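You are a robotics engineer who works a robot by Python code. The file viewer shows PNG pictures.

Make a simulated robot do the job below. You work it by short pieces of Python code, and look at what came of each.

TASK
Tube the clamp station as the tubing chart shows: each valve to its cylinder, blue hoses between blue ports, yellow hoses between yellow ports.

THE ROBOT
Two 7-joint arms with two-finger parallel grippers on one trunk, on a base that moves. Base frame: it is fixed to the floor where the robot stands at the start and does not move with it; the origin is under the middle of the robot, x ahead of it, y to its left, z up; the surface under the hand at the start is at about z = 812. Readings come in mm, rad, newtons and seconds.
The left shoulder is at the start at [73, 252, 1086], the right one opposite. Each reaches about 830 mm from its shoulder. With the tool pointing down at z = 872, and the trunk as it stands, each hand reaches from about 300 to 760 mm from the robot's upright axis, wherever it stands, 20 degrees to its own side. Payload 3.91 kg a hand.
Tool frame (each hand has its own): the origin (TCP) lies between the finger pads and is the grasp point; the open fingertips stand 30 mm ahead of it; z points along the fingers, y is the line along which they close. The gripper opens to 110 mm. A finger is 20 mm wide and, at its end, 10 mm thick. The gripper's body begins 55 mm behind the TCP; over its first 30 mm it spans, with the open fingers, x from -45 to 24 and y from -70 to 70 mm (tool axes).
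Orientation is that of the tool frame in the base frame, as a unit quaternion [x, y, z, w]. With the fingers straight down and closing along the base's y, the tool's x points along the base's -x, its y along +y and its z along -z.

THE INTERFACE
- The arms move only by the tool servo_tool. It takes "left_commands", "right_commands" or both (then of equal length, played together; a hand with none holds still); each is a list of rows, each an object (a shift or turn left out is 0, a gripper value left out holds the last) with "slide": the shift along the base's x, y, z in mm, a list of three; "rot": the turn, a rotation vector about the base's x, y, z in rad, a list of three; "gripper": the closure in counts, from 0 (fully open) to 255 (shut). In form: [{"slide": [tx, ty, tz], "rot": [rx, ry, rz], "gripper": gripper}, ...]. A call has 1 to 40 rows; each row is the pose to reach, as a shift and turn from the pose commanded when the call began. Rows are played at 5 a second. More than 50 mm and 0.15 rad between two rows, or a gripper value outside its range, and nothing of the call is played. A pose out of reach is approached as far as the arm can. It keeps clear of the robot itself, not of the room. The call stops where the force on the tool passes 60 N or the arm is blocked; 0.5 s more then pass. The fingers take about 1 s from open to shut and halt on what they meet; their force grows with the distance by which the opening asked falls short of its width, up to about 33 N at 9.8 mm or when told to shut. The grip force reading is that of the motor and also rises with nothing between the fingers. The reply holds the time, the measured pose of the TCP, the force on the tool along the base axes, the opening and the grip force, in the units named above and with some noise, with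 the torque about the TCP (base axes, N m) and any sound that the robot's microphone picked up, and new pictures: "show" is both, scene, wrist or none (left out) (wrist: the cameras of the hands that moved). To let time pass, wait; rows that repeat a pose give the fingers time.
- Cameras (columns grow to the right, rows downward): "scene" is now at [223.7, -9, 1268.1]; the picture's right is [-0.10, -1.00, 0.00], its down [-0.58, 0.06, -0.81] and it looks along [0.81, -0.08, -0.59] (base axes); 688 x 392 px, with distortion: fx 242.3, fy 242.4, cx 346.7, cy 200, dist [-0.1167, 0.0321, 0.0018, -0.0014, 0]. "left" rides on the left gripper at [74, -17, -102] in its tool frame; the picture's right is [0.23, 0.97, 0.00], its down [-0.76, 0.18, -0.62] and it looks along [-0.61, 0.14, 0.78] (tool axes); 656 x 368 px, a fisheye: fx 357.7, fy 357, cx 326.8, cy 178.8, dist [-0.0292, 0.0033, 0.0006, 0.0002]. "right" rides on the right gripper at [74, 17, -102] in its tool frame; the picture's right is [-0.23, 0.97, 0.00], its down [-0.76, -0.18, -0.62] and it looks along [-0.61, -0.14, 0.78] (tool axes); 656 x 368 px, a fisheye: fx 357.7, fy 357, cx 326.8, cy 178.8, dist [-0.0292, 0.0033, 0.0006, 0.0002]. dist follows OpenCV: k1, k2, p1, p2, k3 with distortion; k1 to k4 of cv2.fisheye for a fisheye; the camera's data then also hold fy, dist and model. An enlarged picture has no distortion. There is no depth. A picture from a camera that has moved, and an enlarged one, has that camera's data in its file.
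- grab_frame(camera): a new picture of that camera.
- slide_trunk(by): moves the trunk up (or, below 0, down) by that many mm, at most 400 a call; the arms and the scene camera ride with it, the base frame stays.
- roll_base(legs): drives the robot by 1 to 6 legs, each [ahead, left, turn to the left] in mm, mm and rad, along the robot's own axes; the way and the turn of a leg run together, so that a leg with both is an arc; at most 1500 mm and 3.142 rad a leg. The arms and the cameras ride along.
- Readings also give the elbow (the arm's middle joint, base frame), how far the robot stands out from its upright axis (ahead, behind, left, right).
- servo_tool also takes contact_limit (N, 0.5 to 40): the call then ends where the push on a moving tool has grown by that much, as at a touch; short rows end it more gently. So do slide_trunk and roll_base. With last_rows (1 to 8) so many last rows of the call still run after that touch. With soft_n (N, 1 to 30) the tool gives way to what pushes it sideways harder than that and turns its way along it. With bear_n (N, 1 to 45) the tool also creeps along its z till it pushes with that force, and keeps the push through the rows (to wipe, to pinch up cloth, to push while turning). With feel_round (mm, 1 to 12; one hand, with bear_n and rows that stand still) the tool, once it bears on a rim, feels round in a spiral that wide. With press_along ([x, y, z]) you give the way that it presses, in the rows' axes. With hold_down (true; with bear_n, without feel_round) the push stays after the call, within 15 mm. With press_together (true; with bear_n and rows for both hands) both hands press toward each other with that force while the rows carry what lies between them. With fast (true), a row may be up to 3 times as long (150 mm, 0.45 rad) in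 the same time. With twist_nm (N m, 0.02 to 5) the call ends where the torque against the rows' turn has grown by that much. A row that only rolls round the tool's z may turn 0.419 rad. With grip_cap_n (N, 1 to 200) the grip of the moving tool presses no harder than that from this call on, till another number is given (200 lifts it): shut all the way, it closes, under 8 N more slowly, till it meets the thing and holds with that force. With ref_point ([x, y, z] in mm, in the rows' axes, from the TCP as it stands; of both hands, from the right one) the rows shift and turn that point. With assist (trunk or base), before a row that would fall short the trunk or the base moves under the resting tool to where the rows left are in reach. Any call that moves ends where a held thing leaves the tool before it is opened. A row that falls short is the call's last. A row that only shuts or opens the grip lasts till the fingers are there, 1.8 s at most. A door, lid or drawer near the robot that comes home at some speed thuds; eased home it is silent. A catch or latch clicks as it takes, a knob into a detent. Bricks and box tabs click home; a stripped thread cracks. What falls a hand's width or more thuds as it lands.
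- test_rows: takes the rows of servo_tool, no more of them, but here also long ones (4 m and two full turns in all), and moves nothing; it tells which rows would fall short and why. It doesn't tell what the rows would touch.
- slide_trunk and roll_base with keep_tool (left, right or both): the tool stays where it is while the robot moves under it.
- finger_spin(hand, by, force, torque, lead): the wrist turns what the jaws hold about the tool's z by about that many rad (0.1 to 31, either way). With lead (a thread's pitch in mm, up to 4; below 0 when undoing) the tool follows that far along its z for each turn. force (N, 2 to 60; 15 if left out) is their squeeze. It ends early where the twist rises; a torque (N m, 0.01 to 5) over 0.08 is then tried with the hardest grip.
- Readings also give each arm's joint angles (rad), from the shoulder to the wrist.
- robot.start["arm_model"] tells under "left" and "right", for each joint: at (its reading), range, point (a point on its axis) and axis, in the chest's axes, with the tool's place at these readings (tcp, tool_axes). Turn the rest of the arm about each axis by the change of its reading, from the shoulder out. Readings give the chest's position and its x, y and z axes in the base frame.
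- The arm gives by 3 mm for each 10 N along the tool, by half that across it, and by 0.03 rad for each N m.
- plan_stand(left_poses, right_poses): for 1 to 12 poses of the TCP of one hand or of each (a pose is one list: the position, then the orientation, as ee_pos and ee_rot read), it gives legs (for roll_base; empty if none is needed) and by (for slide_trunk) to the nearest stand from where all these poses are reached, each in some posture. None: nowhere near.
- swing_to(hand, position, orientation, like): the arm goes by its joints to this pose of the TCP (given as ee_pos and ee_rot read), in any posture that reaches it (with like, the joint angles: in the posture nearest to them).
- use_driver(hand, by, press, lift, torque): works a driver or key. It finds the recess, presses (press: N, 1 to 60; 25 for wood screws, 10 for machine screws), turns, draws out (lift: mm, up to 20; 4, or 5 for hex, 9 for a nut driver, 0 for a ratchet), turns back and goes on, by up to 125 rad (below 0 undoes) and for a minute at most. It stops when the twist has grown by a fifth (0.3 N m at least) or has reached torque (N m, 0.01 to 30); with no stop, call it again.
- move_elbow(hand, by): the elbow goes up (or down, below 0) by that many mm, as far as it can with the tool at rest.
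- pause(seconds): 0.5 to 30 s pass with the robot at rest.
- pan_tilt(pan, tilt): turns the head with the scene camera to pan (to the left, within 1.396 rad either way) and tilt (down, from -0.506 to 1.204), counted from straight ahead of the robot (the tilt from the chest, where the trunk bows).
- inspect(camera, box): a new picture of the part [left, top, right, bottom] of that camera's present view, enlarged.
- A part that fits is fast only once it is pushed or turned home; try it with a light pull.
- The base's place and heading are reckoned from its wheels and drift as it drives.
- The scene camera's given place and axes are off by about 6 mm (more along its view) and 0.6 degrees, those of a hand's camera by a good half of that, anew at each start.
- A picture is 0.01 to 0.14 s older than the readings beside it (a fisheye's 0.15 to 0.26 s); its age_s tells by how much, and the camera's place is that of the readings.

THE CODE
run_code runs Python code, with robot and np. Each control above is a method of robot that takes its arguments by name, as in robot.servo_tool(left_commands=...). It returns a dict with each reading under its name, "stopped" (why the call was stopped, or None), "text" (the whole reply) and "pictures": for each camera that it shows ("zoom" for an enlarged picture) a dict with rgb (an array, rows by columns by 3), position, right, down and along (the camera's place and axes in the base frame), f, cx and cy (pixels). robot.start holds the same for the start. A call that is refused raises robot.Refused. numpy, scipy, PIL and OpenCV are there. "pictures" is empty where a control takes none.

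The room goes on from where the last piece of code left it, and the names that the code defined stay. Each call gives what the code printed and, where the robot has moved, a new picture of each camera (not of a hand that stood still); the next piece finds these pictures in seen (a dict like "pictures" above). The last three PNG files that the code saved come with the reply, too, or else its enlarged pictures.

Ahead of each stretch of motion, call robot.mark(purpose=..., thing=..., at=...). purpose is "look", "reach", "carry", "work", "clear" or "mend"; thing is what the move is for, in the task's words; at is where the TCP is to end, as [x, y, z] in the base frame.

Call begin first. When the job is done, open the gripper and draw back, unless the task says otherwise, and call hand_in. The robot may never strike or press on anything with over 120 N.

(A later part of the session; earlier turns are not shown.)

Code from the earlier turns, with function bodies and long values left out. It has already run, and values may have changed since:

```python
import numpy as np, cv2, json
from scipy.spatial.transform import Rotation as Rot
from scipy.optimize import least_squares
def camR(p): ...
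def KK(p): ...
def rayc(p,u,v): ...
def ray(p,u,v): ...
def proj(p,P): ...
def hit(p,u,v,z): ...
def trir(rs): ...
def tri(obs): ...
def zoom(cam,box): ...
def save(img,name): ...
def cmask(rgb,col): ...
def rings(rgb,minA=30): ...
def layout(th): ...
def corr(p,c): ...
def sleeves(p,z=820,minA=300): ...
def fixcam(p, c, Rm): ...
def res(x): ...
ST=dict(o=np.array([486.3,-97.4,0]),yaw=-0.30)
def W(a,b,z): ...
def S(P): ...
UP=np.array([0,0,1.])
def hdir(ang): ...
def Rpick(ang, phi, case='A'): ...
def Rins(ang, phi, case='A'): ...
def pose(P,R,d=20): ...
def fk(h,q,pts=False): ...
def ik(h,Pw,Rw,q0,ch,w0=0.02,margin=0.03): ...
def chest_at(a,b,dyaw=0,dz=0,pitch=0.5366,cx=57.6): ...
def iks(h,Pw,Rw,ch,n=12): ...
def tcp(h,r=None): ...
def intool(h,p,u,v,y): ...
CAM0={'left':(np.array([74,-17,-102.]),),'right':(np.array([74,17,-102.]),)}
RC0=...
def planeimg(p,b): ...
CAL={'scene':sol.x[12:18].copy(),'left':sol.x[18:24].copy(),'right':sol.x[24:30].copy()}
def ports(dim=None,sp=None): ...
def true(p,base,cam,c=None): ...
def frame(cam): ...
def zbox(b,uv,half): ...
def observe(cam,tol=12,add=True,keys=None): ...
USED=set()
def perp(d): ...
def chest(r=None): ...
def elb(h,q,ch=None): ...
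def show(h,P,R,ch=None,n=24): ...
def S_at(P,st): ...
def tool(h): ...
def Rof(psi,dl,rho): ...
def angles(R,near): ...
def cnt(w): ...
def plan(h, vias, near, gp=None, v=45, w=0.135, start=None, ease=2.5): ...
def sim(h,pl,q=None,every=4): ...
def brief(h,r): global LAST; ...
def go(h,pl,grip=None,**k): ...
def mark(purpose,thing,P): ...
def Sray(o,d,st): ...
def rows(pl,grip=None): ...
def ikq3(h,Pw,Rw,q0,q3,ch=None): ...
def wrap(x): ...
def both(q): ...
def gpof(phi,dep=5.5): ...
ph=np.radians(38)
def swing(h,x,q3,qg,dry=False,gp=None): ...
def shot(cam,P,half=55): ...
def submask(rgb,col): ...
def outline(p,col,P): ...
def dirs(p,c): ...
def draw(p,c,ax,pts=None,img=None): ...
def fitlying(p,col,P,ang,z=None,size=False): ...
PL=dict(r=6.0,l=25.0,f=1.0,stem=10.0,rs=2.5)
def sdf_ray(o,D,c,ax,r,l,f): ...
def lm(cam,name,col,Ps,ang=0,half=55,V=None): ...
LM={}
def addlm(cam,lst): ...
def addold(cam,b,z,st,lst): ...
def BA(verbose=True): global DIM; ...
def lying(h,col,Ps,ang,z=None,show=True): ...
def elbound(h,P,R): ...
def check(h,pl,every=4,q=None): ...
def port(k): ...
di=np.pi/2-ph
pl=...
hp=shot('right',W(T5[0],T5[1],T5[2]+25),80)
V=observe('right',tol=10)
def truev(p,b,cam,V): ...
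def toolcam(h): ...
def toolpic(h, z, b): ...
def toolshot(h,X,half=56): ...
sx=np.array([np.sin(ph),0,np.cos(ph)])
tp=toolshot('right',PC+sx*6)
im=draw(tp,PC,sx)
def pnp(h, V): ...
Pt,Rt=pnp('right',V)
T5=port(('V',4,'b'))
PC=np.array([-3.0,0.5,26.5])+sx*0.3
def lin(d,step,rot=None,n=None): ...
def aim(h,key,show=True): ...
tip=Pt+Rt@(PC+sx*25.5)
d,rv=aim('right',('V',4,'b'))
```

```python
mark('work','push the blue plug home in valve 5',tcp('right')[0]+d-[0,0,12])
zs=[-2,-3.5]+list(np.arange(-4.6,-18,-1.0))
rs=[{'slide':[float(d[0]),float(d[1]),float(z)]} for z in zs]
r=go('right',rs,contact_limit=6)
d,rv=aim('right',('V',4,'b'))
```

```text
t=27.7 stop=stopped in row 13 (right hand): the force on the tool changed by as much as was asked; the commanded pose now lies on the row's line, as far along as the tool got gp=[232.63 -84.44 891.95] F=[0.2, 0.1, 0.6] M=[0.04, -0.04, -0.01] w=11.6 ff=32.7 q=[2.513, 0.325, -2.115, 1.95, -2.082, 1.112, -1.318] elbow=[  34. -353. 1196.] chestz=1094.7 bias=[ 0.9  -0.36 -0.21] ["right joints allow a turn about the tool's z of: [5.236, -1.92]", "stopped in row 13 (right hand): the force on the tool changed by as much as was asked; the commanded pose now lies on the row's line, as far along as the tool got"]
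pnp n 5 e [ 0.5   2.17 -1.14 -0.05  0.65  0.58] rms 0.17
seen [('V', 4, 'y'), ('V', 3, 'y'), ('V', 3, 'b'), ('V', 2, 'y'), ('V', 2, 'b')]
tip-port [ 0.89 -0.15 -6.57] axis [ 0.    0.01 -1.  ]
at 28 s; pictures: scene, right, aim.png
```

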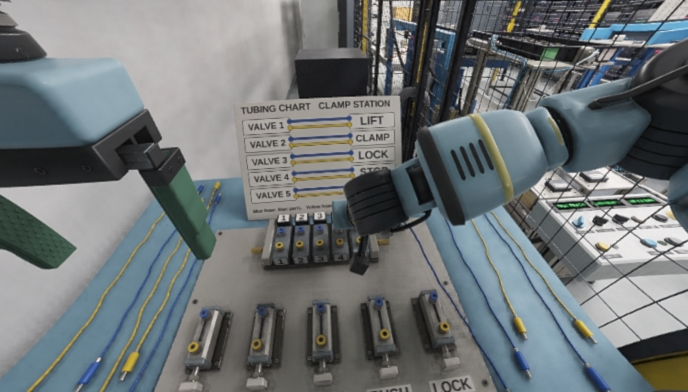

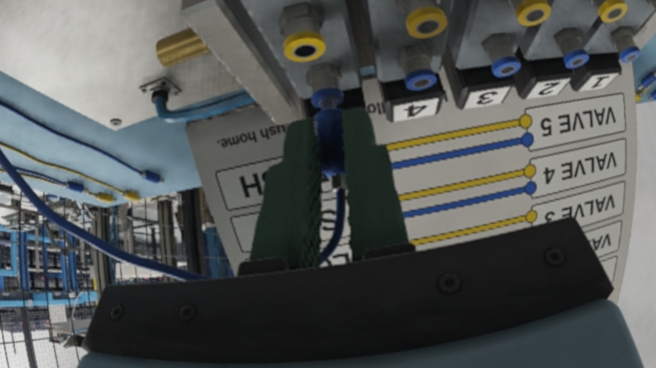

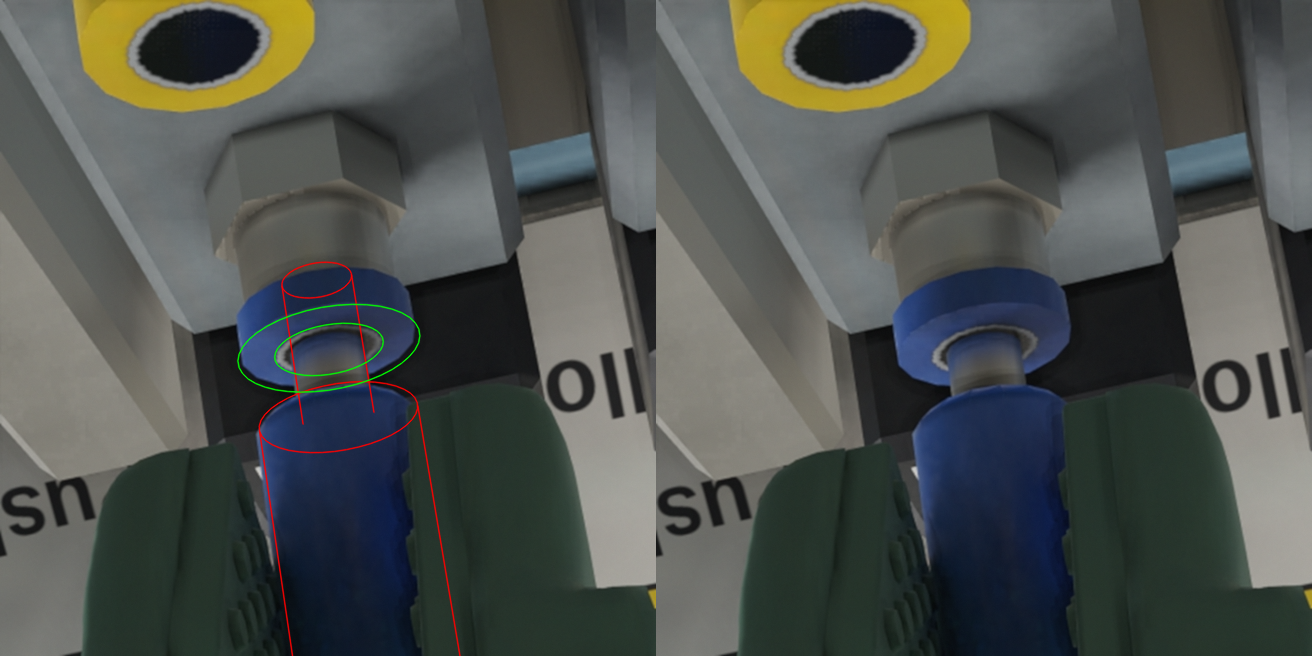

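```python
fw=hdir(ST['yaw'])
rs=[{'slide':[float(x) for x in fw*min(0.15*k,1.0)-UP*k]} for k in np.arange(1,11.1,1.0)]
r=go('right',rs,contact_limit=22)
d,rv=aim('right',('V',4,'b'))
```

```text
t=30.2 stop=None gp=[231.47 -82.79 888.06] F=[0.4, -0.3, 9.1] M=[-0.05, -0.21, 0.0] w=11.6 ff=32.9 q=[2.501, 0.318, -2.121, 1.948, -2.103, 1.117, -1.307] elbow=[  34. -352. 1196.] chestz=1094.6 bias=[-0.15 -2.07  0.03] ["right joints allow a turn about the tool's z of: [5.236, -1.92]", 'heard: snap']
pnp n 5 e [-0.2   2.88 -0.04 -0.21 -0.79 -0.23] rms 0.32
seen [('V', 4, 'y'), ('V', 3, 'y'), ('V', 3, 'b'), ('V', 2, 'y'), ('V', 2, 'b')]
tip-port [  1.01   0.12 -10.17] axis [ 0.01  0.   -1.  ]
at 30 s; pictures: scene, right, aim.png
```

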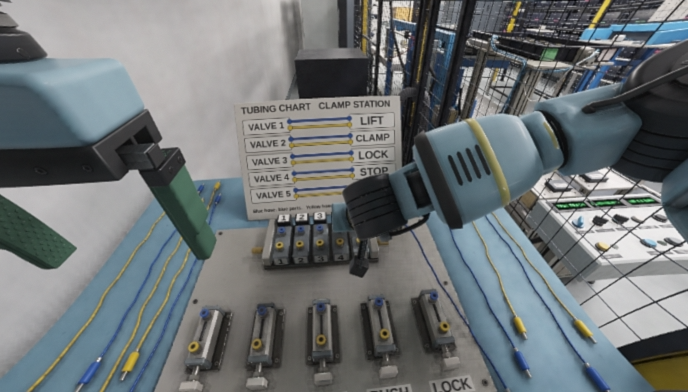

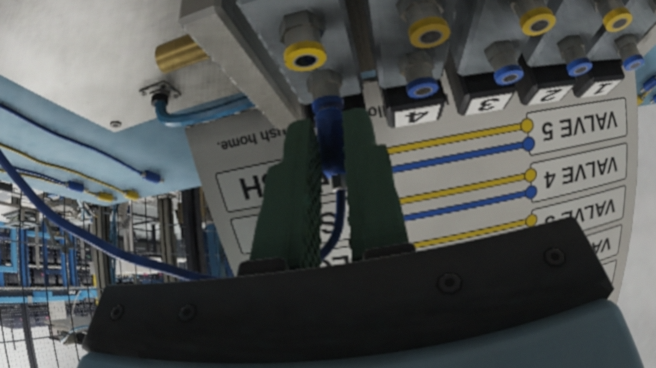

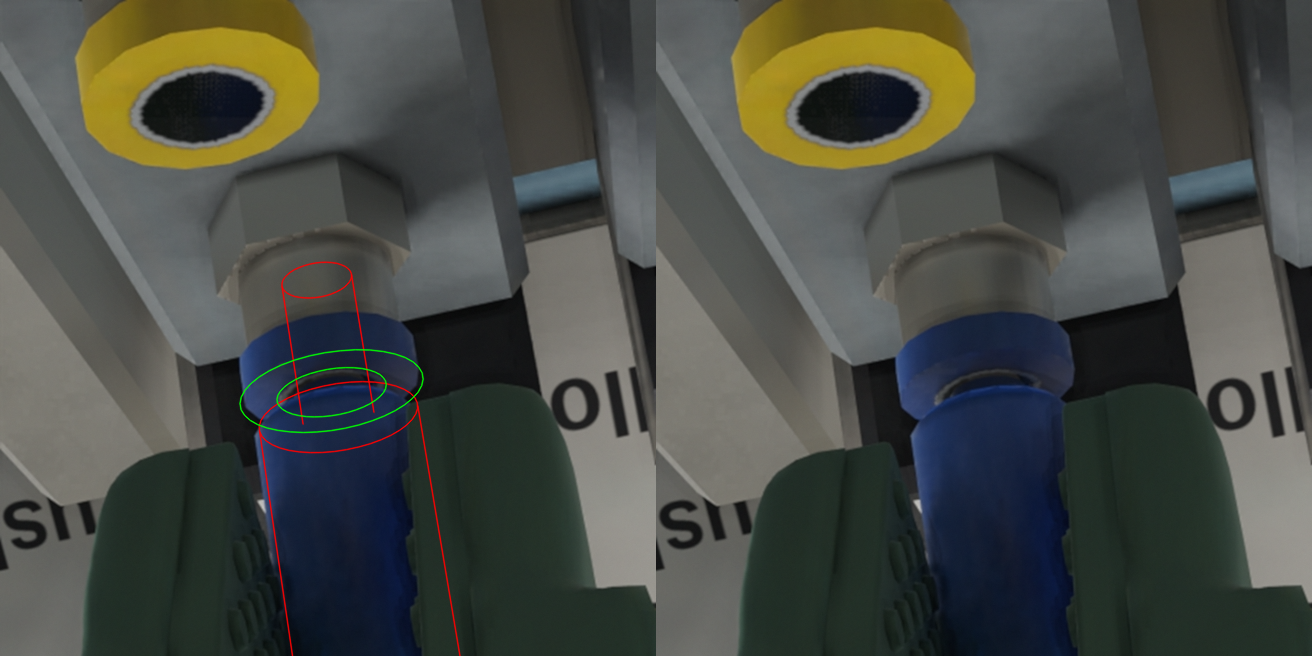

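```python
r=go('right',lin([0,0,-5],1.7)+[{'slide':[0,0,-5]}]*2,contact_limit=12)
d,rv=aim('right',('V',4,'b'),show=False)
r=go('right',lin([0,0,16],3.2)+[{'slide':[0,0,16]}]*2)
d,rv=aim('right',('V',4,'b'))
```

```text
t=31.4 stop=None gp=[231.51 -83.57 885.7 ] F=[-3.3, -0.3, 21.2] M=[-0.13, -0.26, -0.01] w=11.6 ff=32.8 q=[2.496, 0.316, -2.122, 1.946, -2.115, 1.119, -1.3] elbow=[  37. -354. 1194.] chestz=1095.6 bias=[-1.87 -0.08  0.34] ["right joints allow a turn about the tool's z of: [5.236, -1.92]"]
pnp n 5 e [ 0.37  2.66 -0.24  0.19  0.66 -0.07] rms 0.4
seen [('V', 4, 'y'), ('V', 3, 'y'), ('V', 3, 'b'), ('V', 2, 'b'), ('V', 2, 'y')]
tip-port [  1.04   0.2  -12.63] axis [ 0.01  0.   -1.  ]
t=32.9 stop=None gp=[231.77 -83.68 887.06] F=[4.2, 1.6, -9.7] M=[0.12, 0.02, 0.05] w=11.6 ff=33.1 q=[2.503, 0.323, -2.114, 1.941, -2.075, 1.11, -1.333] elbow=[  34. -354. 1196.] chestz=1094.9 bias=[-0.41 -0.81  0.76] ["right joints allow a turn about the tool's z of: [5.236, -1.92]"]
pnp n 5 e [0.4  1.88 0.23 0.87 0.03 0.36] rms 0.24
seen [('V', 4, 'y'), ('V', 3, 'y'), ('V', 3, 'b'), ('V', 2, 'y'), ('V', 2, 'b')]
tip-port [  0.82   0.14 -12.22] axis [-0.01  0.   -1.  ]
at 33 s; pictures: scene, aim.png
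```

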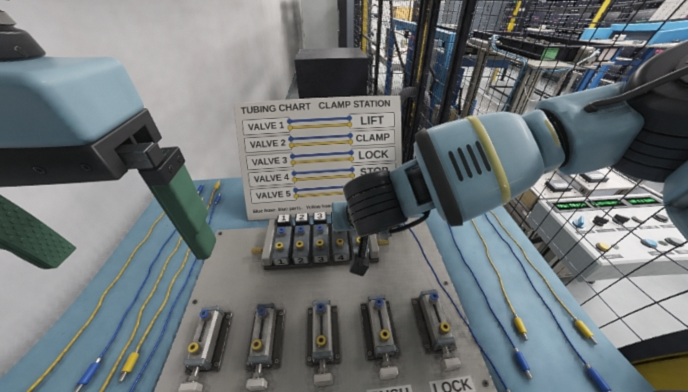

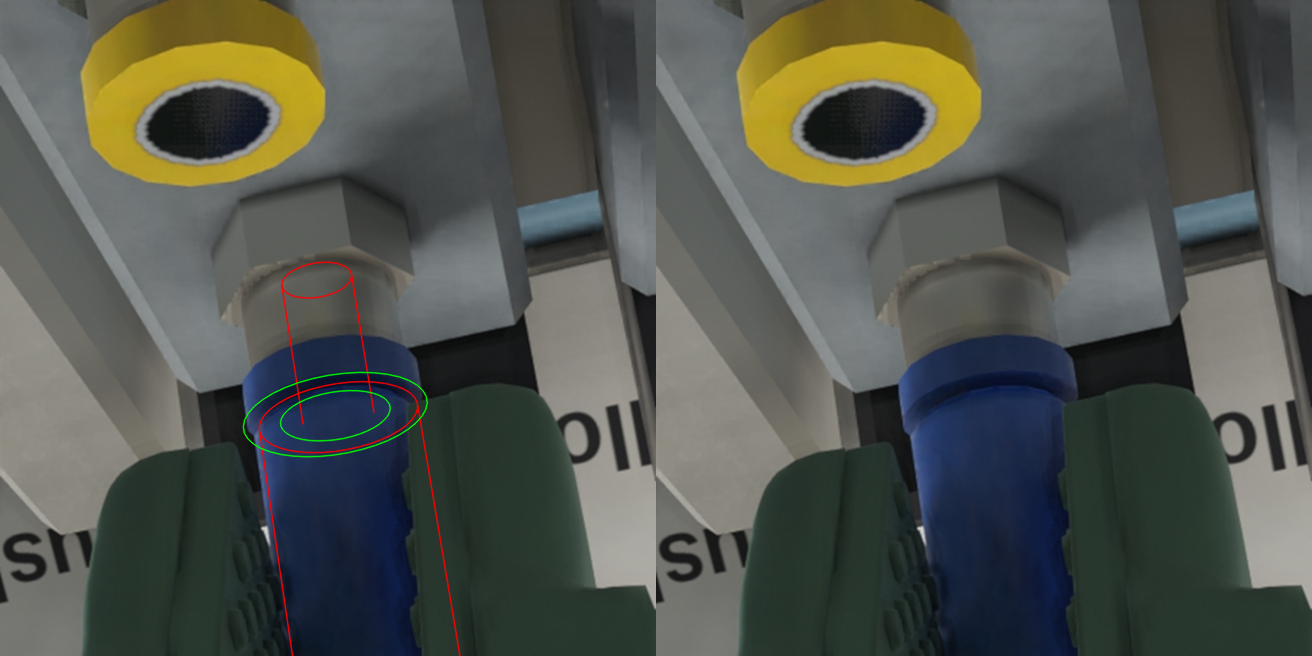

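```python
USED.add(('V',4,'b'))
P,R=tool('right'); zt=R[:,2]
mark('clear','blue hose in valve 5',P-zt*70)
rs=[{'slide':[0,0,-4.5]},{'slide':[0,0,-4.5],'gripper':cnt(22)},{'slide':[0,0,-4.5]}]+[{'slide':[float(x) for x in -zt*s-UP*4.5]} for s in (6,20,42,62,72)]
r=go('right',rs)
save(zoom('scene',[290,150,600,392])['rgb'],'sc.png')
```

```text
t=35.1 stop=None gp=[188.   -83.51 946.17] F=[-0.4, 0.1, 0.6] M=[0.03, -0.01, 0.03] w=22.4 ff=0.0 q=[2.649, 0.361, -2.04, 2.098, -1.95, 1.197, -1.306] elbow=[  15. -368. 1238.] chestz=1093.7 bias=[-1.33 -0.66 -0.58] ["right joints allow a turn about the tool's z of: [4.887, -1.745]"]
at 35 s; pictures: scene, right, sc.png
```

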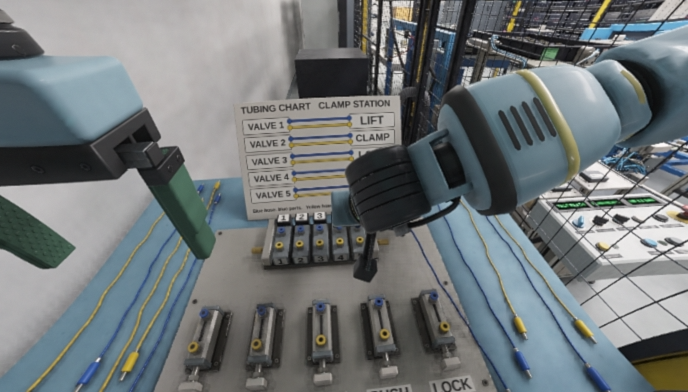

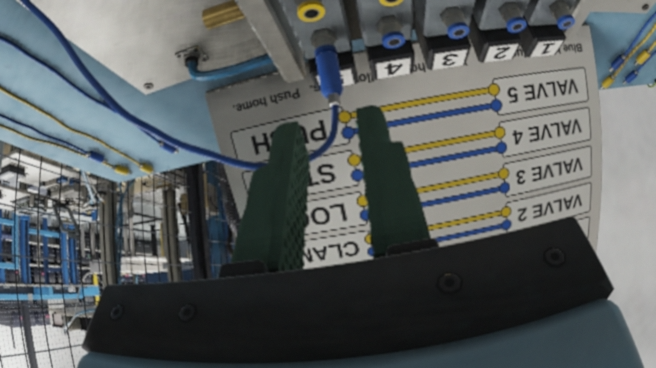

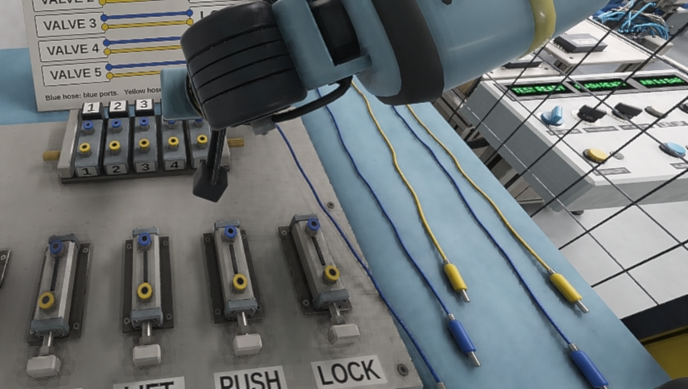

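```python
PCn=np.array([-3.0,0.0,26.5])   # sleeve centre in the tool when the fingertips are on the table
ZP=807.8
def fitfree(p,col,P,an):
    c0,ce=outline(p,col,P); D=dirs(p,c0); P=hit(p,*ce,P[2])
    s_=least_squares(lambda x:sdf_ray(p['position'],D,x[:3],hdir(x[3]),PL['r'],PL['l'],PL['f']),np.r_[P,an],loss='soft_l1',f_scale=0.1,x_scale=[1,1,1,.1])
    return s_.x[:3],s_.x[3],np.median(np.abs(s_.fun)),c0
def measure(h,col,Ps,ang,show=True):
    P=W(Ps[0],Ps[1],ZP); p=shot(h,P,58); c,an,e,pts=fitfree(p,col,P,ST['yaw']+ang)
    c2,an2,sz,e2,_=fitlying(p,col,P,ST['yaw']+ang,size=True)
    print('plug',S(c),'ang',round(wrap(an-ST['yaw']),3),'err',round(e,3),'| on table',S(c2),sz)
    if show: save(draw(p,c,hdir(an),pts),'plug.png')
    return c,an
print(LM['R5f'])
a,b=463,-452
pl=plan('right',[[235,-170,990,-0.25,di-0.08,-2.2],[370,-350,950,-0.3,ph+0.08,-0.75],[a-3,b,ZP+32,0.03,ph,0]],[0,di,-np.pi],gp=PCn)
check('right',pl)
```

```text
[ 467.81 -455.29]
0 [187. -85. 943.] [ 2.65  0.36 -2.04  2.09 -1.94  1.2  -1.28] 0.0 el [  14. -365. 1237.] bound -401
4 [ 203. -116.  971.] [ 2.66  0.42 -2.    2.07 -1.92  1.31 -0.91] 0.0 el [   8. -383. 1238.] bound -412
8 [ 229. -159.  989.] [ 2.64  0.5  -1.97  2.02 -1.94  1.38 -0.5 ] 0.0 el [   1. -408. 1229.] bound -432
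12 [ 266. -215.  987.] [ 2.58  0.63 -1.96  1.96 -2.04  1.36 -0.12] 0.0 el [  -8. -446. 1202.] bound -466
16 [ 315. -280.  973.] [ 2.48  0.74 -1.93  1.82 -2.14  1.27  0.22] 0.0 el [ -17. -477. 1168.] bound -493
20 [ 370. -349.  951.] [ 2.34  0.8  -1.87  1.6  -2.21  1.12  0.56] 0.0 el [ -20. -492. 1133.] bound -505
24 [ 444. -435.  865.] [ 2.07  0.81 -1.77  1.13 -2.06  0.57  0.61] 0.0 el [ -17. -493. 1067.] bound -502
26 [ 460. -452.  840.] [ 1.98  0.76 -1.7   0.93 -1.79  0.45  0.33] 0.0 el [  -8. -480. 1045.] bound -489
27 every row is in reach
at 35 s; pictures: scene
```

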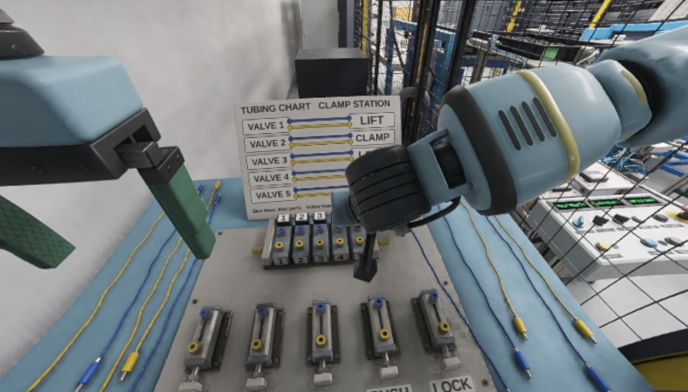

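```python
a,b=467,-455
pl=plan('right',[[245,-160,990,-0.25,di-0.08,-2.2],[405,-325,950,-0.33,ph+0.06,-0.75],[455,-415,875,-0.15,ph,-0.2],[a-2,b,ZP+30,0.03,ph,0]],[0,di,-np.pi],gp=PCn)
check('right',pl,3)
if min(elbound('right',*x) for x in pl[1])>-492:
    mark('reach','yellow hose for valve 5, far plug',W(a,b,ZP)-Rof(0,ph,0)@PCn)
    r=go('right',pl,grip=cnt(25))
    c,an=measure('right','y',(a,b),0.05)
```

```text
0 [187. -84. 943.] [ 2.65  0.36 -2.04  2.09 -1.94  1.2  -1.29] 0.0 el [  14. -365. 1237.] bound -400
3 [ 201. -103.  963.] [ 2.65  0.39 -2.    2.06 -1.92  1.27 -1.02] 0.0 el [  11. -375. 1237.] bound -405
6 [ 220. -128.  981.] [ 2.65  0.43 -1.98  2.02 -1.92  1.34 -0.73] 0.0 el [   7. -387. 1235.] bound -413
9 [ 244. -158.  990.] [ 2.62  0.48 -1.97  1.97 -1.95  1.37 -0.44] 0.0 el [   6. -403. 1224.] bound -427
12 [ 278. -194.  987.] [ 2.57  0.55 -1.96  1.89 -2.03  1.36 -0.16] 0.0 el [   5. -423. 1205.] bound -444
15 [ 321. -234.  980.] [ 2.49  0.6  -1.93  1.76 -2.1   1.31  0.1 ] 0.0 el [   6. -438. 1181.] bound -456
18 [ 366. -278.  967.] [ 2.4   0.64 -1.9   1.6  -2.16  1.22  0.34] 0.0 el [   7. -448. 1155.] bound -463
21 [ 408. -329.  949.] [ 2.3   0.67 -1.84  1.42 -2.22  1.1   0.59] 0.0 el [   8. -456. 1128.] bound -468
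24 [ 450. -402.  887.] [ 2.11  0.73 -1.77  1.19 -2.26  0.74  0.77] 0.0 el [  -1. -474. 1078.] bound -483
27 [ 465. -455.  838.] [ 1.95  0.74 -1.64  0.88 -1.76  0.46  0.26] 0.0 el [  -5. -475. 1039.] bound -482
28 every row is in reach
t=41.1 stop=None gp=[ 460.17 -455.86  834.01] F=[-0.1, 0.3, -0.2] M=[-0.06, -0.05, 0.01] w=24.4 ff=0.0 q=[1.944, 0.724, -1.66, 0.846, -1.693, 0.45, 0.211] elbow=[  -5. -473. 1041.] chestz=1097.2 bias=[ 0.91  2.15 -1.04] ["right joints allow a turn about the tool's z of: [2.793, -3.142]"]
plug [ 468.74 -457.8   808.91] ang 0.062 err 0.049 | on table [ 469.32 -457.67  807.8 ] [ 6.32 26.92  2.06]
at 41 s; pictures: scene, right, plug.png
```

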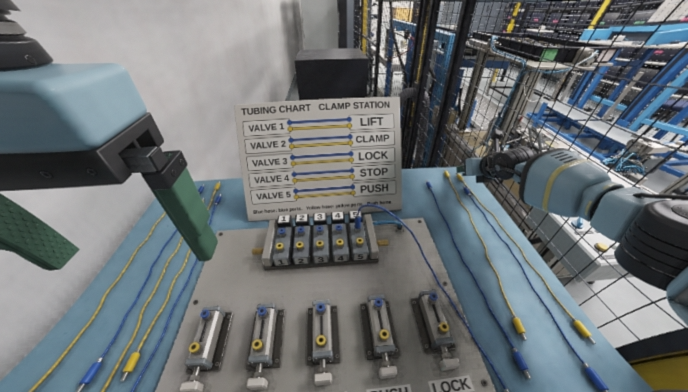

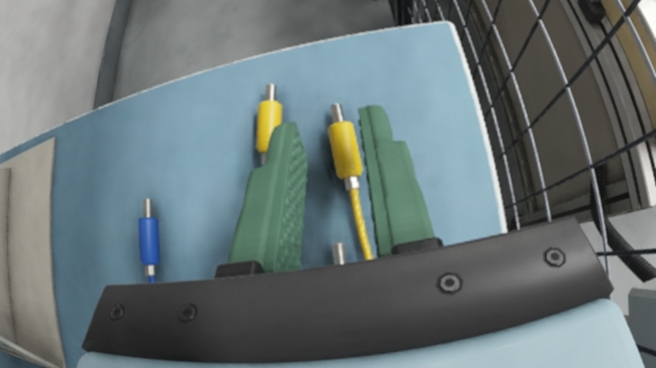

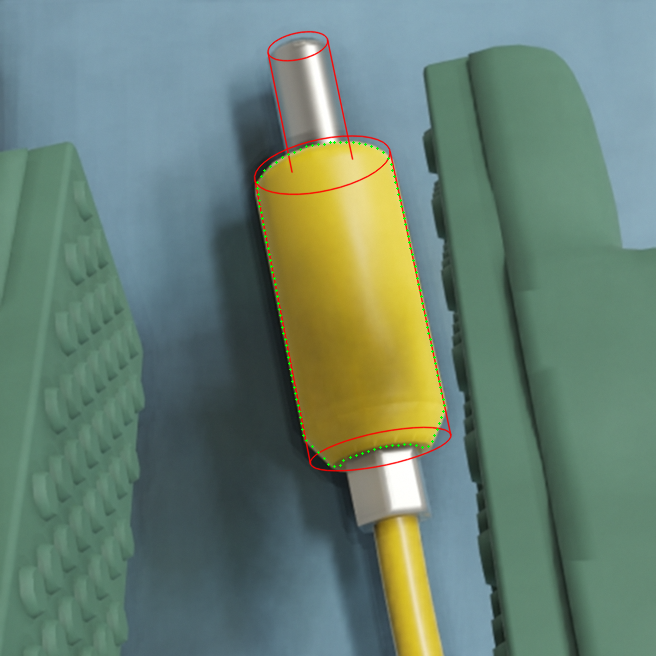

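```python
def descend(h,c,an,dl=None,pc=None,press=1.0,dry=False):
    dl=ph if dl is None else dl; pc=PCn if pc is None else pc
    P0,R0=tool(h); R1=Rpick(an,dl); g0=P0+R0@pc; c=np.array(c,float); c[2]=0.5*(c[2]+ZP)-press
    rv=Rot.from_matrix(R1@R0.T).as_rotvec(); d=c-g0; out=[]; H=-d[2]
    n=max(2,int(np.ceil((H-5)/8))); hs=list(np.linspace(H,5,n+1)[1:])+[2.2,0.6,0]
    for hh in hs:
        t=min(1,(H-hh)/max(H-11,1e-3)); R=Rot.from_rotvec(rv*t).as_matrix()@R0
        out.append((g0+np.r_[d[:2]*t,hh-H]-R@pc,R))
    print('descend',S(ST['o']+d),'rot',rv.round(3))
    return go(h,((P0,R0),out))
def grip(h):
    return go(h,[{'slide':[0,0,0],'gripper':255}])
def held(h,name='held.png'):
    tp=toolshot(h,PC+sx*6); save(np.hstack([draw(tp,PC,sx),tp['rgb']]),name)
r=descend('right',c,an)
if r['right_force'][2]<7:
    r=grip('right'); held('right')
```

```text
descend [  4.51  -2.04 -28.07] rot [-0.01 -0.01  0.04]
t=42.3 stop=None gp=[ 465.8  -458.04  808.23] F=[-0.3, -0.4, 0.3] M=[0.01, 0.01, 0.0] w=24.4 ff=0.1 q=[1.868, 0.668, -1.581, 0.716, -1.545, 0.419, -0.038] elbow=[   2. -452. 1021.] chestz=1097.3 bias=[1.69 0.6  0.79] ["right joints allow a turn about the tool's z of: [2.967, -2.967]"]
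t=42.9 stop=None gp=[ 465.64 -458.24  808.12] F=[0.1, -0.5, -0.3] M=[0.0, -0.01, 0.0] w=11.5 ff=33.2 q=[1.868, 0.668, -1.581, 0.714, -1.545, 0.419, -0.038] elbow=[   2. -452. 1021.] chestz=1097.3 bias=[1.85 0.64 0.81] ["right joints allow a turn about the tool's z of: [2.967, -2.967]"]
at 43 s; pictures: scene, right, held.png
```

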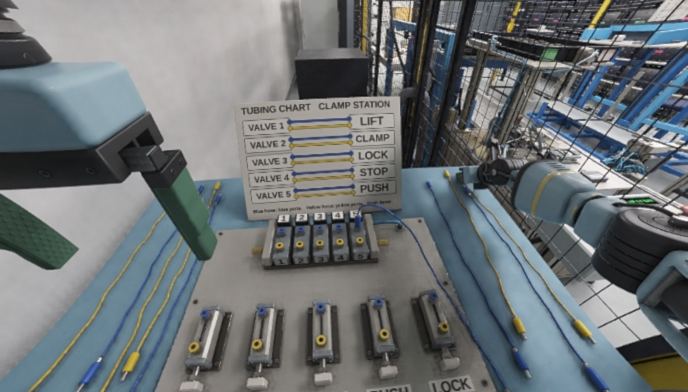

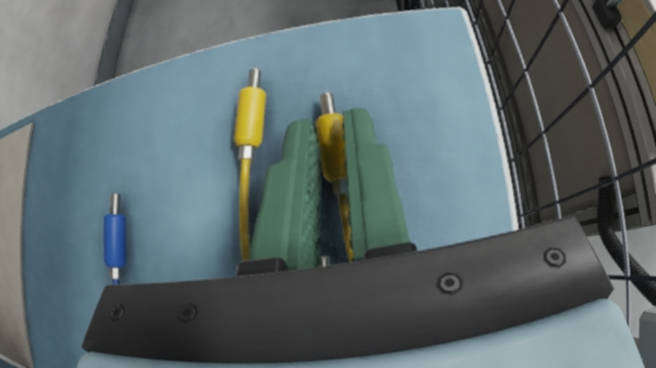

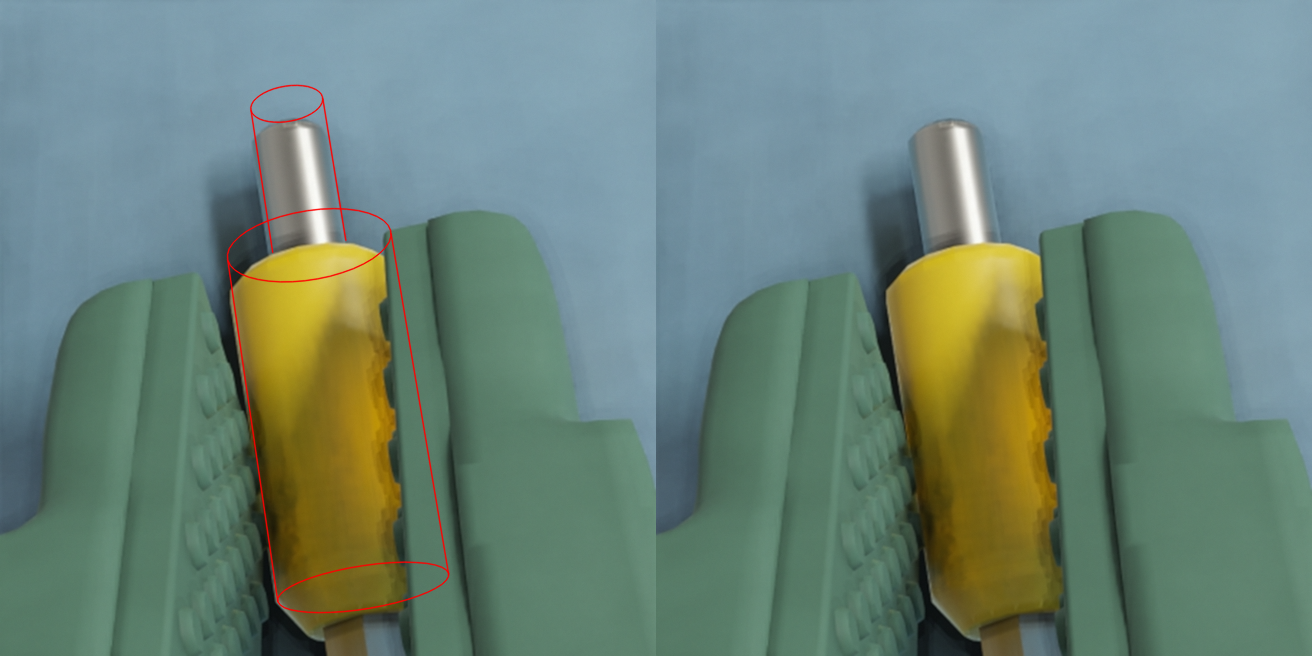

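```python
def heldfit(h,col,tp=None,C0=None,show=True):
    C0=PCn if C0 is None else C0; tp=tp or toolshot(h,C0+sx*4)
    c,ce=outline(tp,col,C0); hs=cv2.cvtColor(cv2.GaussianBlur(tp['rgb'],(0,0),1.5),cv2.COLOR_RGB2HSV)
    g=((hs[...,0]>45)&(hs[...,0]<88)&(hs[...,1]>45)).astype(np.uint8); g=cv2.morphologyEx(g,cv2.MORPH_OPEN,np.ones((7,7),np.uint8)); g=cv2.dilate(g,np.ones((15,15),np.uint8))
    c=c[g[np.clip(c[:,1].astype(int),0,655),np.clip(c[:,0].astype(int),0,655)]==0]; D=dirs(tp,c)
    s_=least_squares(lambda x:sdf_ray(tp['position'],D,x,sx,PL['r'],PL['l'],PL['f']),C0,loss='cauchy',f_scale=0.1)
    C=s_.x; nx=np.array([sx[2],0,-sx[0]]); print('held',C,'along',round((C-PCn)@sx,2),'perp',round((C-PCn)@nx,2),'n',len(c),'err',np.median(np.abs(s_.fun)).round(3))
    if show: save(draw(tp,C,sx,c),'held.png')
    return C
C1=heldfit('right','b',tp=tp); import shutil; shutil.copy('held.png','held1.png')
C2=heldfit('right','y')
```

```text
held [-4.64 -0.12 30.75] along 2.34 perp -3.91 n 119 err 0.615
held [-4.6   0.32 25.94] along -1.43 perp -0.92 n 50 err 0.061
at 43 s; pictures: held1.png, held.png
```

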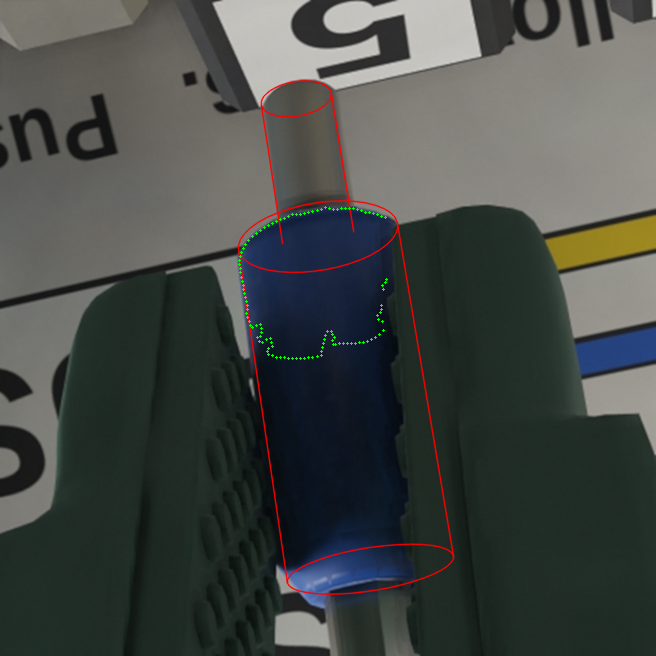

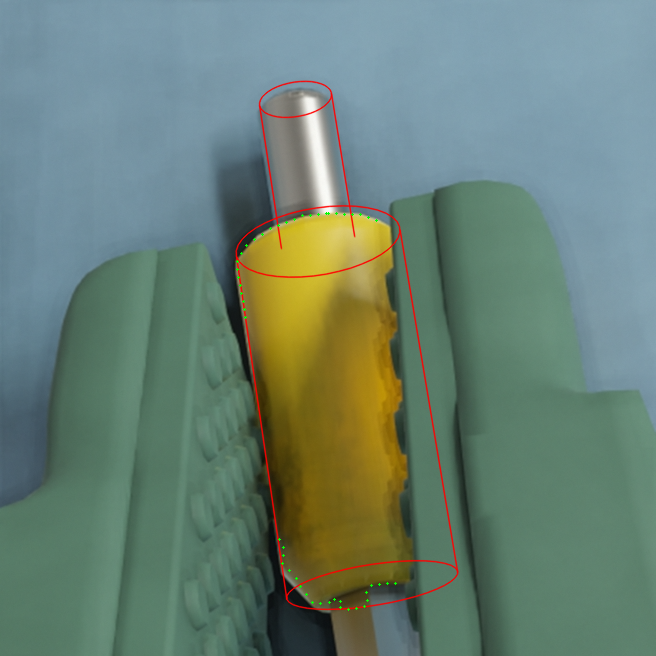

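```python
PC=C2.copy(); OFF={'right':np.array([1.0,0.1]),'left':np.array([0.0,0.0])}
key=('V',4,'y'); T=port(key)
pl=plan('right',[[466,-452,828,0.03,ph,0],[432,-385,890,-0.25,ph+0.03,-0.45],[335,-275,965,-0.35,ph+0.1,-1.3],[225,-170,985,-0.25,ph+0.19,-2.35],[T[0]+1,T[1],T[2]+25.5+14,0,di,-np.pi]],[0,ph,0],gp=PC)
check('right',pl)
if min(elbound('right',*x) for x in pl[1])>-495:
    mark('carry','yellow hose to valve 5',W(*T)+[0,0,14]-Rof(0,di,-np.pi)@PC)
    r=go('right',pl); d,rv=aim('right',key)
```

```text
0 [ 467. -456.  817.] [ 1.9   0.69 -1.62  0.77 -1.62  0.42  0.08] 0.0 el [   1. -460. 1028.] bound -468
4 [ 429. -380.  894.] [ 2.11  0.73 -1.75  1.29 -2.31  0.9   0.68] 0.0 el [  -1. -472. 1084.] bound -481
8 [ 362. -303.  952.] [ 2.32  0.7  -1.84  1.62 -2.24  1.23  0.37] 0.0 el [  -0. -464. 1137.] bound -477
12 [ 301. -244.  974.] [ 2.45  0.65 -1.9   1.83 -2.13  1.37  0.03] 0.0 el [   0. -450. 1173.] bound -466
16 [ 247. -197.  983.] [ 2.55  0.59 -1.92  1.99 -2.02  1.42 -0.34] 0.0 el [  -1. -434. 1202.] bound -453
20 [ 213. -149.  979.] [ 2.59  0.5  -1.94  2.06 -1.95  1.39 -0.73] 0.0 el [   5. -407. 1221.] bound -429
24 [ 194. -103.  936.] [ 2.57  0.4  -2.01  2.1  -2.01  1.29 -1.09] 0.0 el [  20. -377. 1216.] bound -408
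27 [189. -83. 911.] [ 2.54  0.35 -2.05  2.09 -2.06  1.22 -1.26] 0.0 el [  28. -362. 1209.] bound -399
28 every row is in reach
t=49.0 stop=None gp=[190.43 -81.86 912.26] F=[-0.1, 0.1, -0.1] M=[0.04, 0.03, 0.02] w=11.5 ff=32.6 q=[2.566, 0.344, -2.068, 2.091, -2.047, 1.201, -1.25] elbow=[  26. -360. 1214.] chestz=1096.0 bias=[-0.5  -2.64 -1.34] ["right joints allow a turn about the tool's z of: [5.061, -1.92]"]
pnp n 5 e [-1.12  2.09 -0.37 -1.31 -0.82  0.28] rms 0.15
seen [('V', 4, 'y'), ('V', 3, 'y'), ('V', 2, 'y'), ('V', 3, 'b'), ('V', 2, 'b')]
tip-port [ 1.45  0.22 15.12] axis [-0.  0. -1.]
at 50 s; pictures: scene, right, aim.png
```

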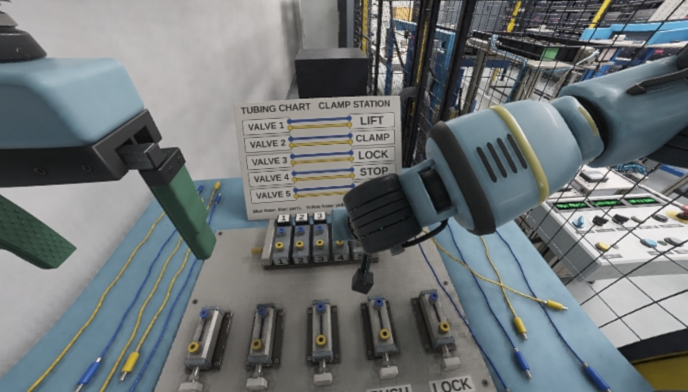

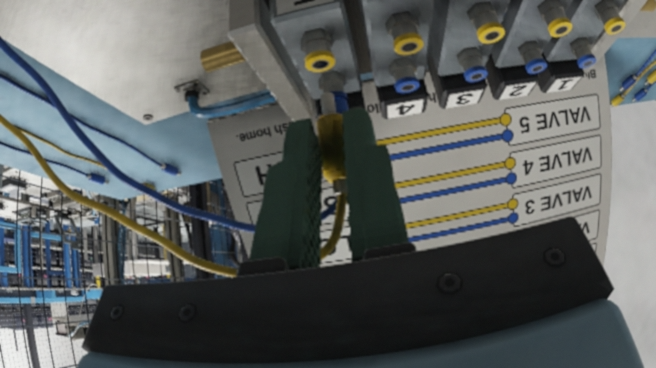

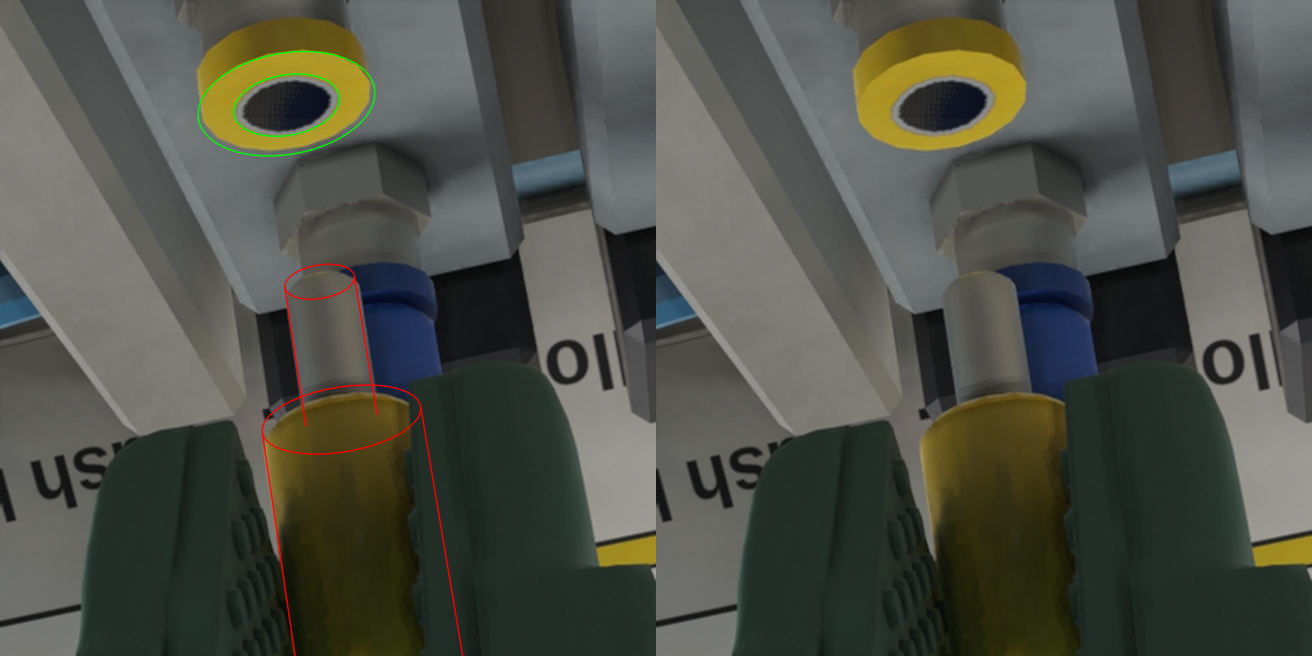

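```python
def sl(v,**k): return {'slide':[float(x) for x in v],**k}
def setin(h,key,d,rv=None,head=0.0):
    o=OFF[h]; d=d+hdir(ST['yaw']+head)*o[0]+hdir(ST['yaw']+head+np.pi/2)*o[1]; H=-d[2]
    mark('work',f"push the {'blue' if key[2]=='b' else 'yellow'} plug home in "+pname(key),tcp(h)[0]+d-[0,0,13])
    n=max(1,int(np.ceil((H-4)/6))); rs=[sl(np.r_[d[:2]*min(1,(i+1)/max(1,n-1)),-(H-4)*(i+1)/n]) for i in range(n)]
    rs+=[sl(np.r_[d[:2],-H-k]) for k in (-2,-0.5,1,2.5,4,5.5)]
    r=go(h,rs); d2,_=aim(h,key); return d2[2],r
def pname(key): return f'valve {key[1]+1}' if key[0]=='V' else ['CLAMP','STOP','LIFT','PUSH','LOCK'][key[1]]+' cylinder'
def home(h,key,tot=17.0):
    r=go(h,[sl([0,0,-k]) for k in np.r_[np.linspace(0,tot,7)[1:],tot]]); F=r[h+'_force'][2]; snap='snap' in r['text']
    d,_=aim(h,key,show=False); print('pushed: depth',round(d[2],1),'F',F,'snap',snap); return d[2],F,snap
def tug(h,key,F):
    up=F/2.0+2.3; r=go(h,[sl([0,0,up*k]) for k in (0.4,0.8,1,1)]); d,_=aim(h,key); print('pulled: depth',round(d[2],1),'F',r[h+'_force']); return d[2],r[h+'_force'][2]
dep,r=setin('right',key,d)
if dep>2.0:
    dep,F,snap=home('right',key)
    if dep>11.8: dep,F=tug('right',key,F)
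```

```text
t=51.5 stop=None gp=[189.42 -83.78 894.27] F=[-0.3, -0.1, 3.5] M=[-0.07, -0.07, -0.01] w=11.4 ff=33.1 q=[2.527, 0.335, -2.089, 2.093, -2.105, 1.203, -1.213] elbow=[  28. -354. 1201.] chestz=1096.0 bias=[-0.43 -0.69 -0.66] ["right joints allow a turn about the tool's z of: [5.061, -2.094]"]
pnp n 3 e [ 0.41  2.13 -0.79  0.63 -0.83  1.18] rms 0.35
seen [('V', 3, 'y'), ('V', 3, 'b'), ('V', 2, 'y')]
tip-port [ 0.41 -0.18 -2.79] axis [ 0.  0. -1.]
t=53.0 stop=None gp=[188.66 -82.86 885.25] F=[-4.2, -1.4, 18.9] M=[-0.24, -0.27, -0.02] w=11.4 ff=33.4 q=[2.501, 0.326, -2.101, 2.094, -2.15, 1.211, -1.183] elbow=[  37. -354. 1196.] chestz=1094.6 bias=[-0.96 -0.84  0.16] ["right joints allow a turn about the tool's z of: [5.061, -2.094]", 'heard: snap']
pnp n 1 e [-0.29  1.49  0.38 -0.48 -0.13  0.11] rms 0.04
seen [('V', 3, 'y')]
tip-port [  0.95  -0.   -12.63] axis [ 0.02 -0.   -1.  ]
pushed: depth 12.6 F 18.9 snap True
t=54.4 stop=None gp=[189.14 -83.13 884.66] F=[-1.6, 1.4, -4.8] M=[0.07, 0.12, 0.05] w=11.4 ff=32.5 q=[2.524, 0.325, -2.108, 2.087, -2.108, 1.185, -1.204] elbow=[  35. -354. 1198.] chestz=1094.5 bias=[ 0.38 -0.98 -0.11] ["right joints allow a turn about the tool's z of: [5.061, -2.094]"]
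pnp n 1 e [ 0.01  1.91  0.35 -0.56 -0.03  0.15] rms 0.04
seen [('V', 3, 'y')]
tip-port [  0.89   0.04 -12.76] axis [-0.01  0.   -1.  ]
pulled: depth 12.8 F [-1.6, 1.4, -4.8]
at 54 s; pictures: scene, right, aim.png
```

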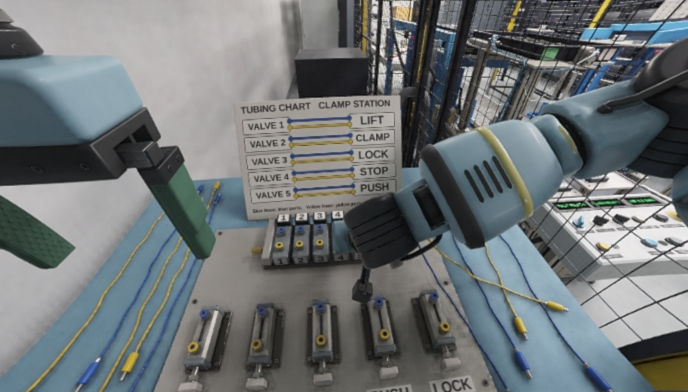

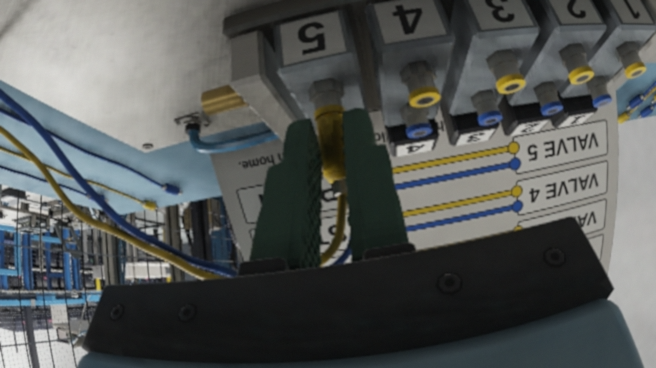

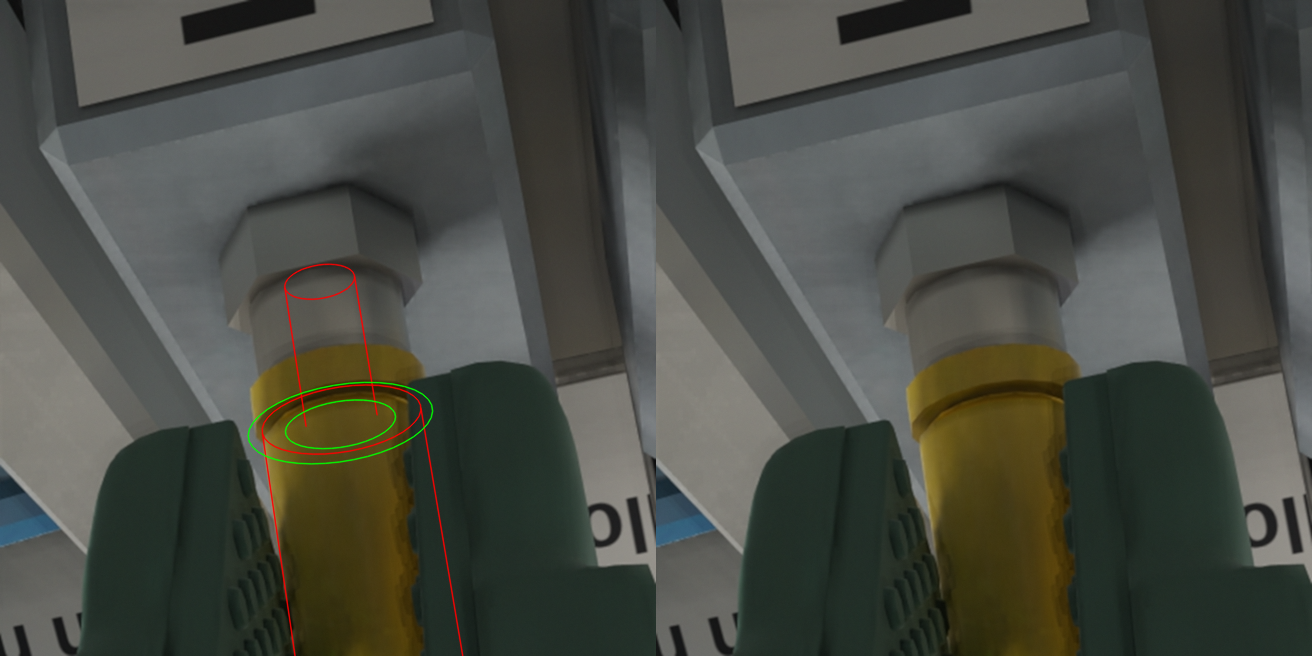

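```python
def leave(h,key,vias,near,F,thing,at,gpn=None,dry=False,wopen=22,wnext=25,pc=None):
    # unload, open, back out along the fingers, then on to the next place
    gpn=PCn if gpn is None else gpn
    P0,R0=tool(h); dz=np.array([0,0,F/2.0]); g=S(P0+R0@gpn+dz); zt=S(ST['o']+R0[:,2]); an=angles(R0,near)
    pl=plan(h,[list(g-zt*28)+list(an),list(g-zt*62)+list(an+0.04*(np.array(vias[0][3:])-an))]+vias,near,gp=gpn,start=(P0+dz,R0))
    full=((P0,R0),[(P0+dz,R0)]*2+pl[1]); print('rows',len(full[1]),'bound',round((min if h=='right' else max)(elbound(h,*x) for x in pl[1])))
    if dry: check(h,full); return full
    USED.add(key); mark('clear',('blue' if key[2]=='b' else 'yellow')+' hose in '+pname(key),P0-R0[:,2]*62)
    rs=rows(full,lambda i,n:cnt(wopen if i<12 else wnext)); k=2+next(i for i,(P,R) in enumerate(pl[1]) if np.linalg.norm(P-P0)>55)
    mark('reach',thing,at)
    return go(h,rs)
a,b=LM['R2f']; print(a,b)
vi=[[215,-165,995,-0.2,di-0.08,-2.2],[350,-280,960,-0.25,ph+0.06,-0.75],[a-1,b,ZP+30,0,ph,0]]
f_=leave('right',key,vi,[0,di,-np.pi],F,'',0,dry=True)
```

```text
435.46687192593845 -336.1419729267759
rows 30 bound -488
0 [189. -83. 880.] [ 2.52  0.32 -2.11  2.08 -2.11  1.18 -1.2 ] 0.0 el [  36. -353. 1198.] bound -399
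4 [152. -84. 939.] [ 2.64  0.35 -2.01  2.21 -1.97  1.28 -1.1 ] 0.0 el [  16. -362. 1236.] bound -396
8 [ 181. -124.  984.] [ 2.67  0.46 -1.95  2.16 -1.91  1.37 -0.76] 0.0 el [   1. -395. 1240.] bound -419
12 [ 219. -170.  996.] [ 2.63  0.56 -1.94  2.09 -1.97  1.4  -0.38] 0.0 el [  -6. -426. 1223.] bound -447
16 [ 262. -211.  990.] [ 2.55  0.65 -1.92  1.99 -2.08  1.37 -0.  ] 0.0 el [  -8. -451. 1195.] bound -469
20 [ 310. -252.  976.] [ 2.43  0.71 -1.87  1.85 -2.19  1.3   0.38] 0.0 el [  -7. -466. 1162.] bound -481
24 [ 363. -292.  949.] [ 2.29  0.73 -1.8   1.66 -2.29  1.17  0.77] 0.0 el [  -4. -473. 1125.] bound -484
28 [ 429. -334.  844.] [ 2.    0.73 -1.72  1.32 -2.37  0.69  1.02] 0.0 el [  -3. -473. 1051.] bound -482
29 [ 433. -336.  837.] [ 1.99  0.73 -1.71  1.28 -2.36  0.66  1.02] 0.0 el [  -2. -471. 1047.] bound -480
30 every row is in reach
at 54 s; pictures: scene
```

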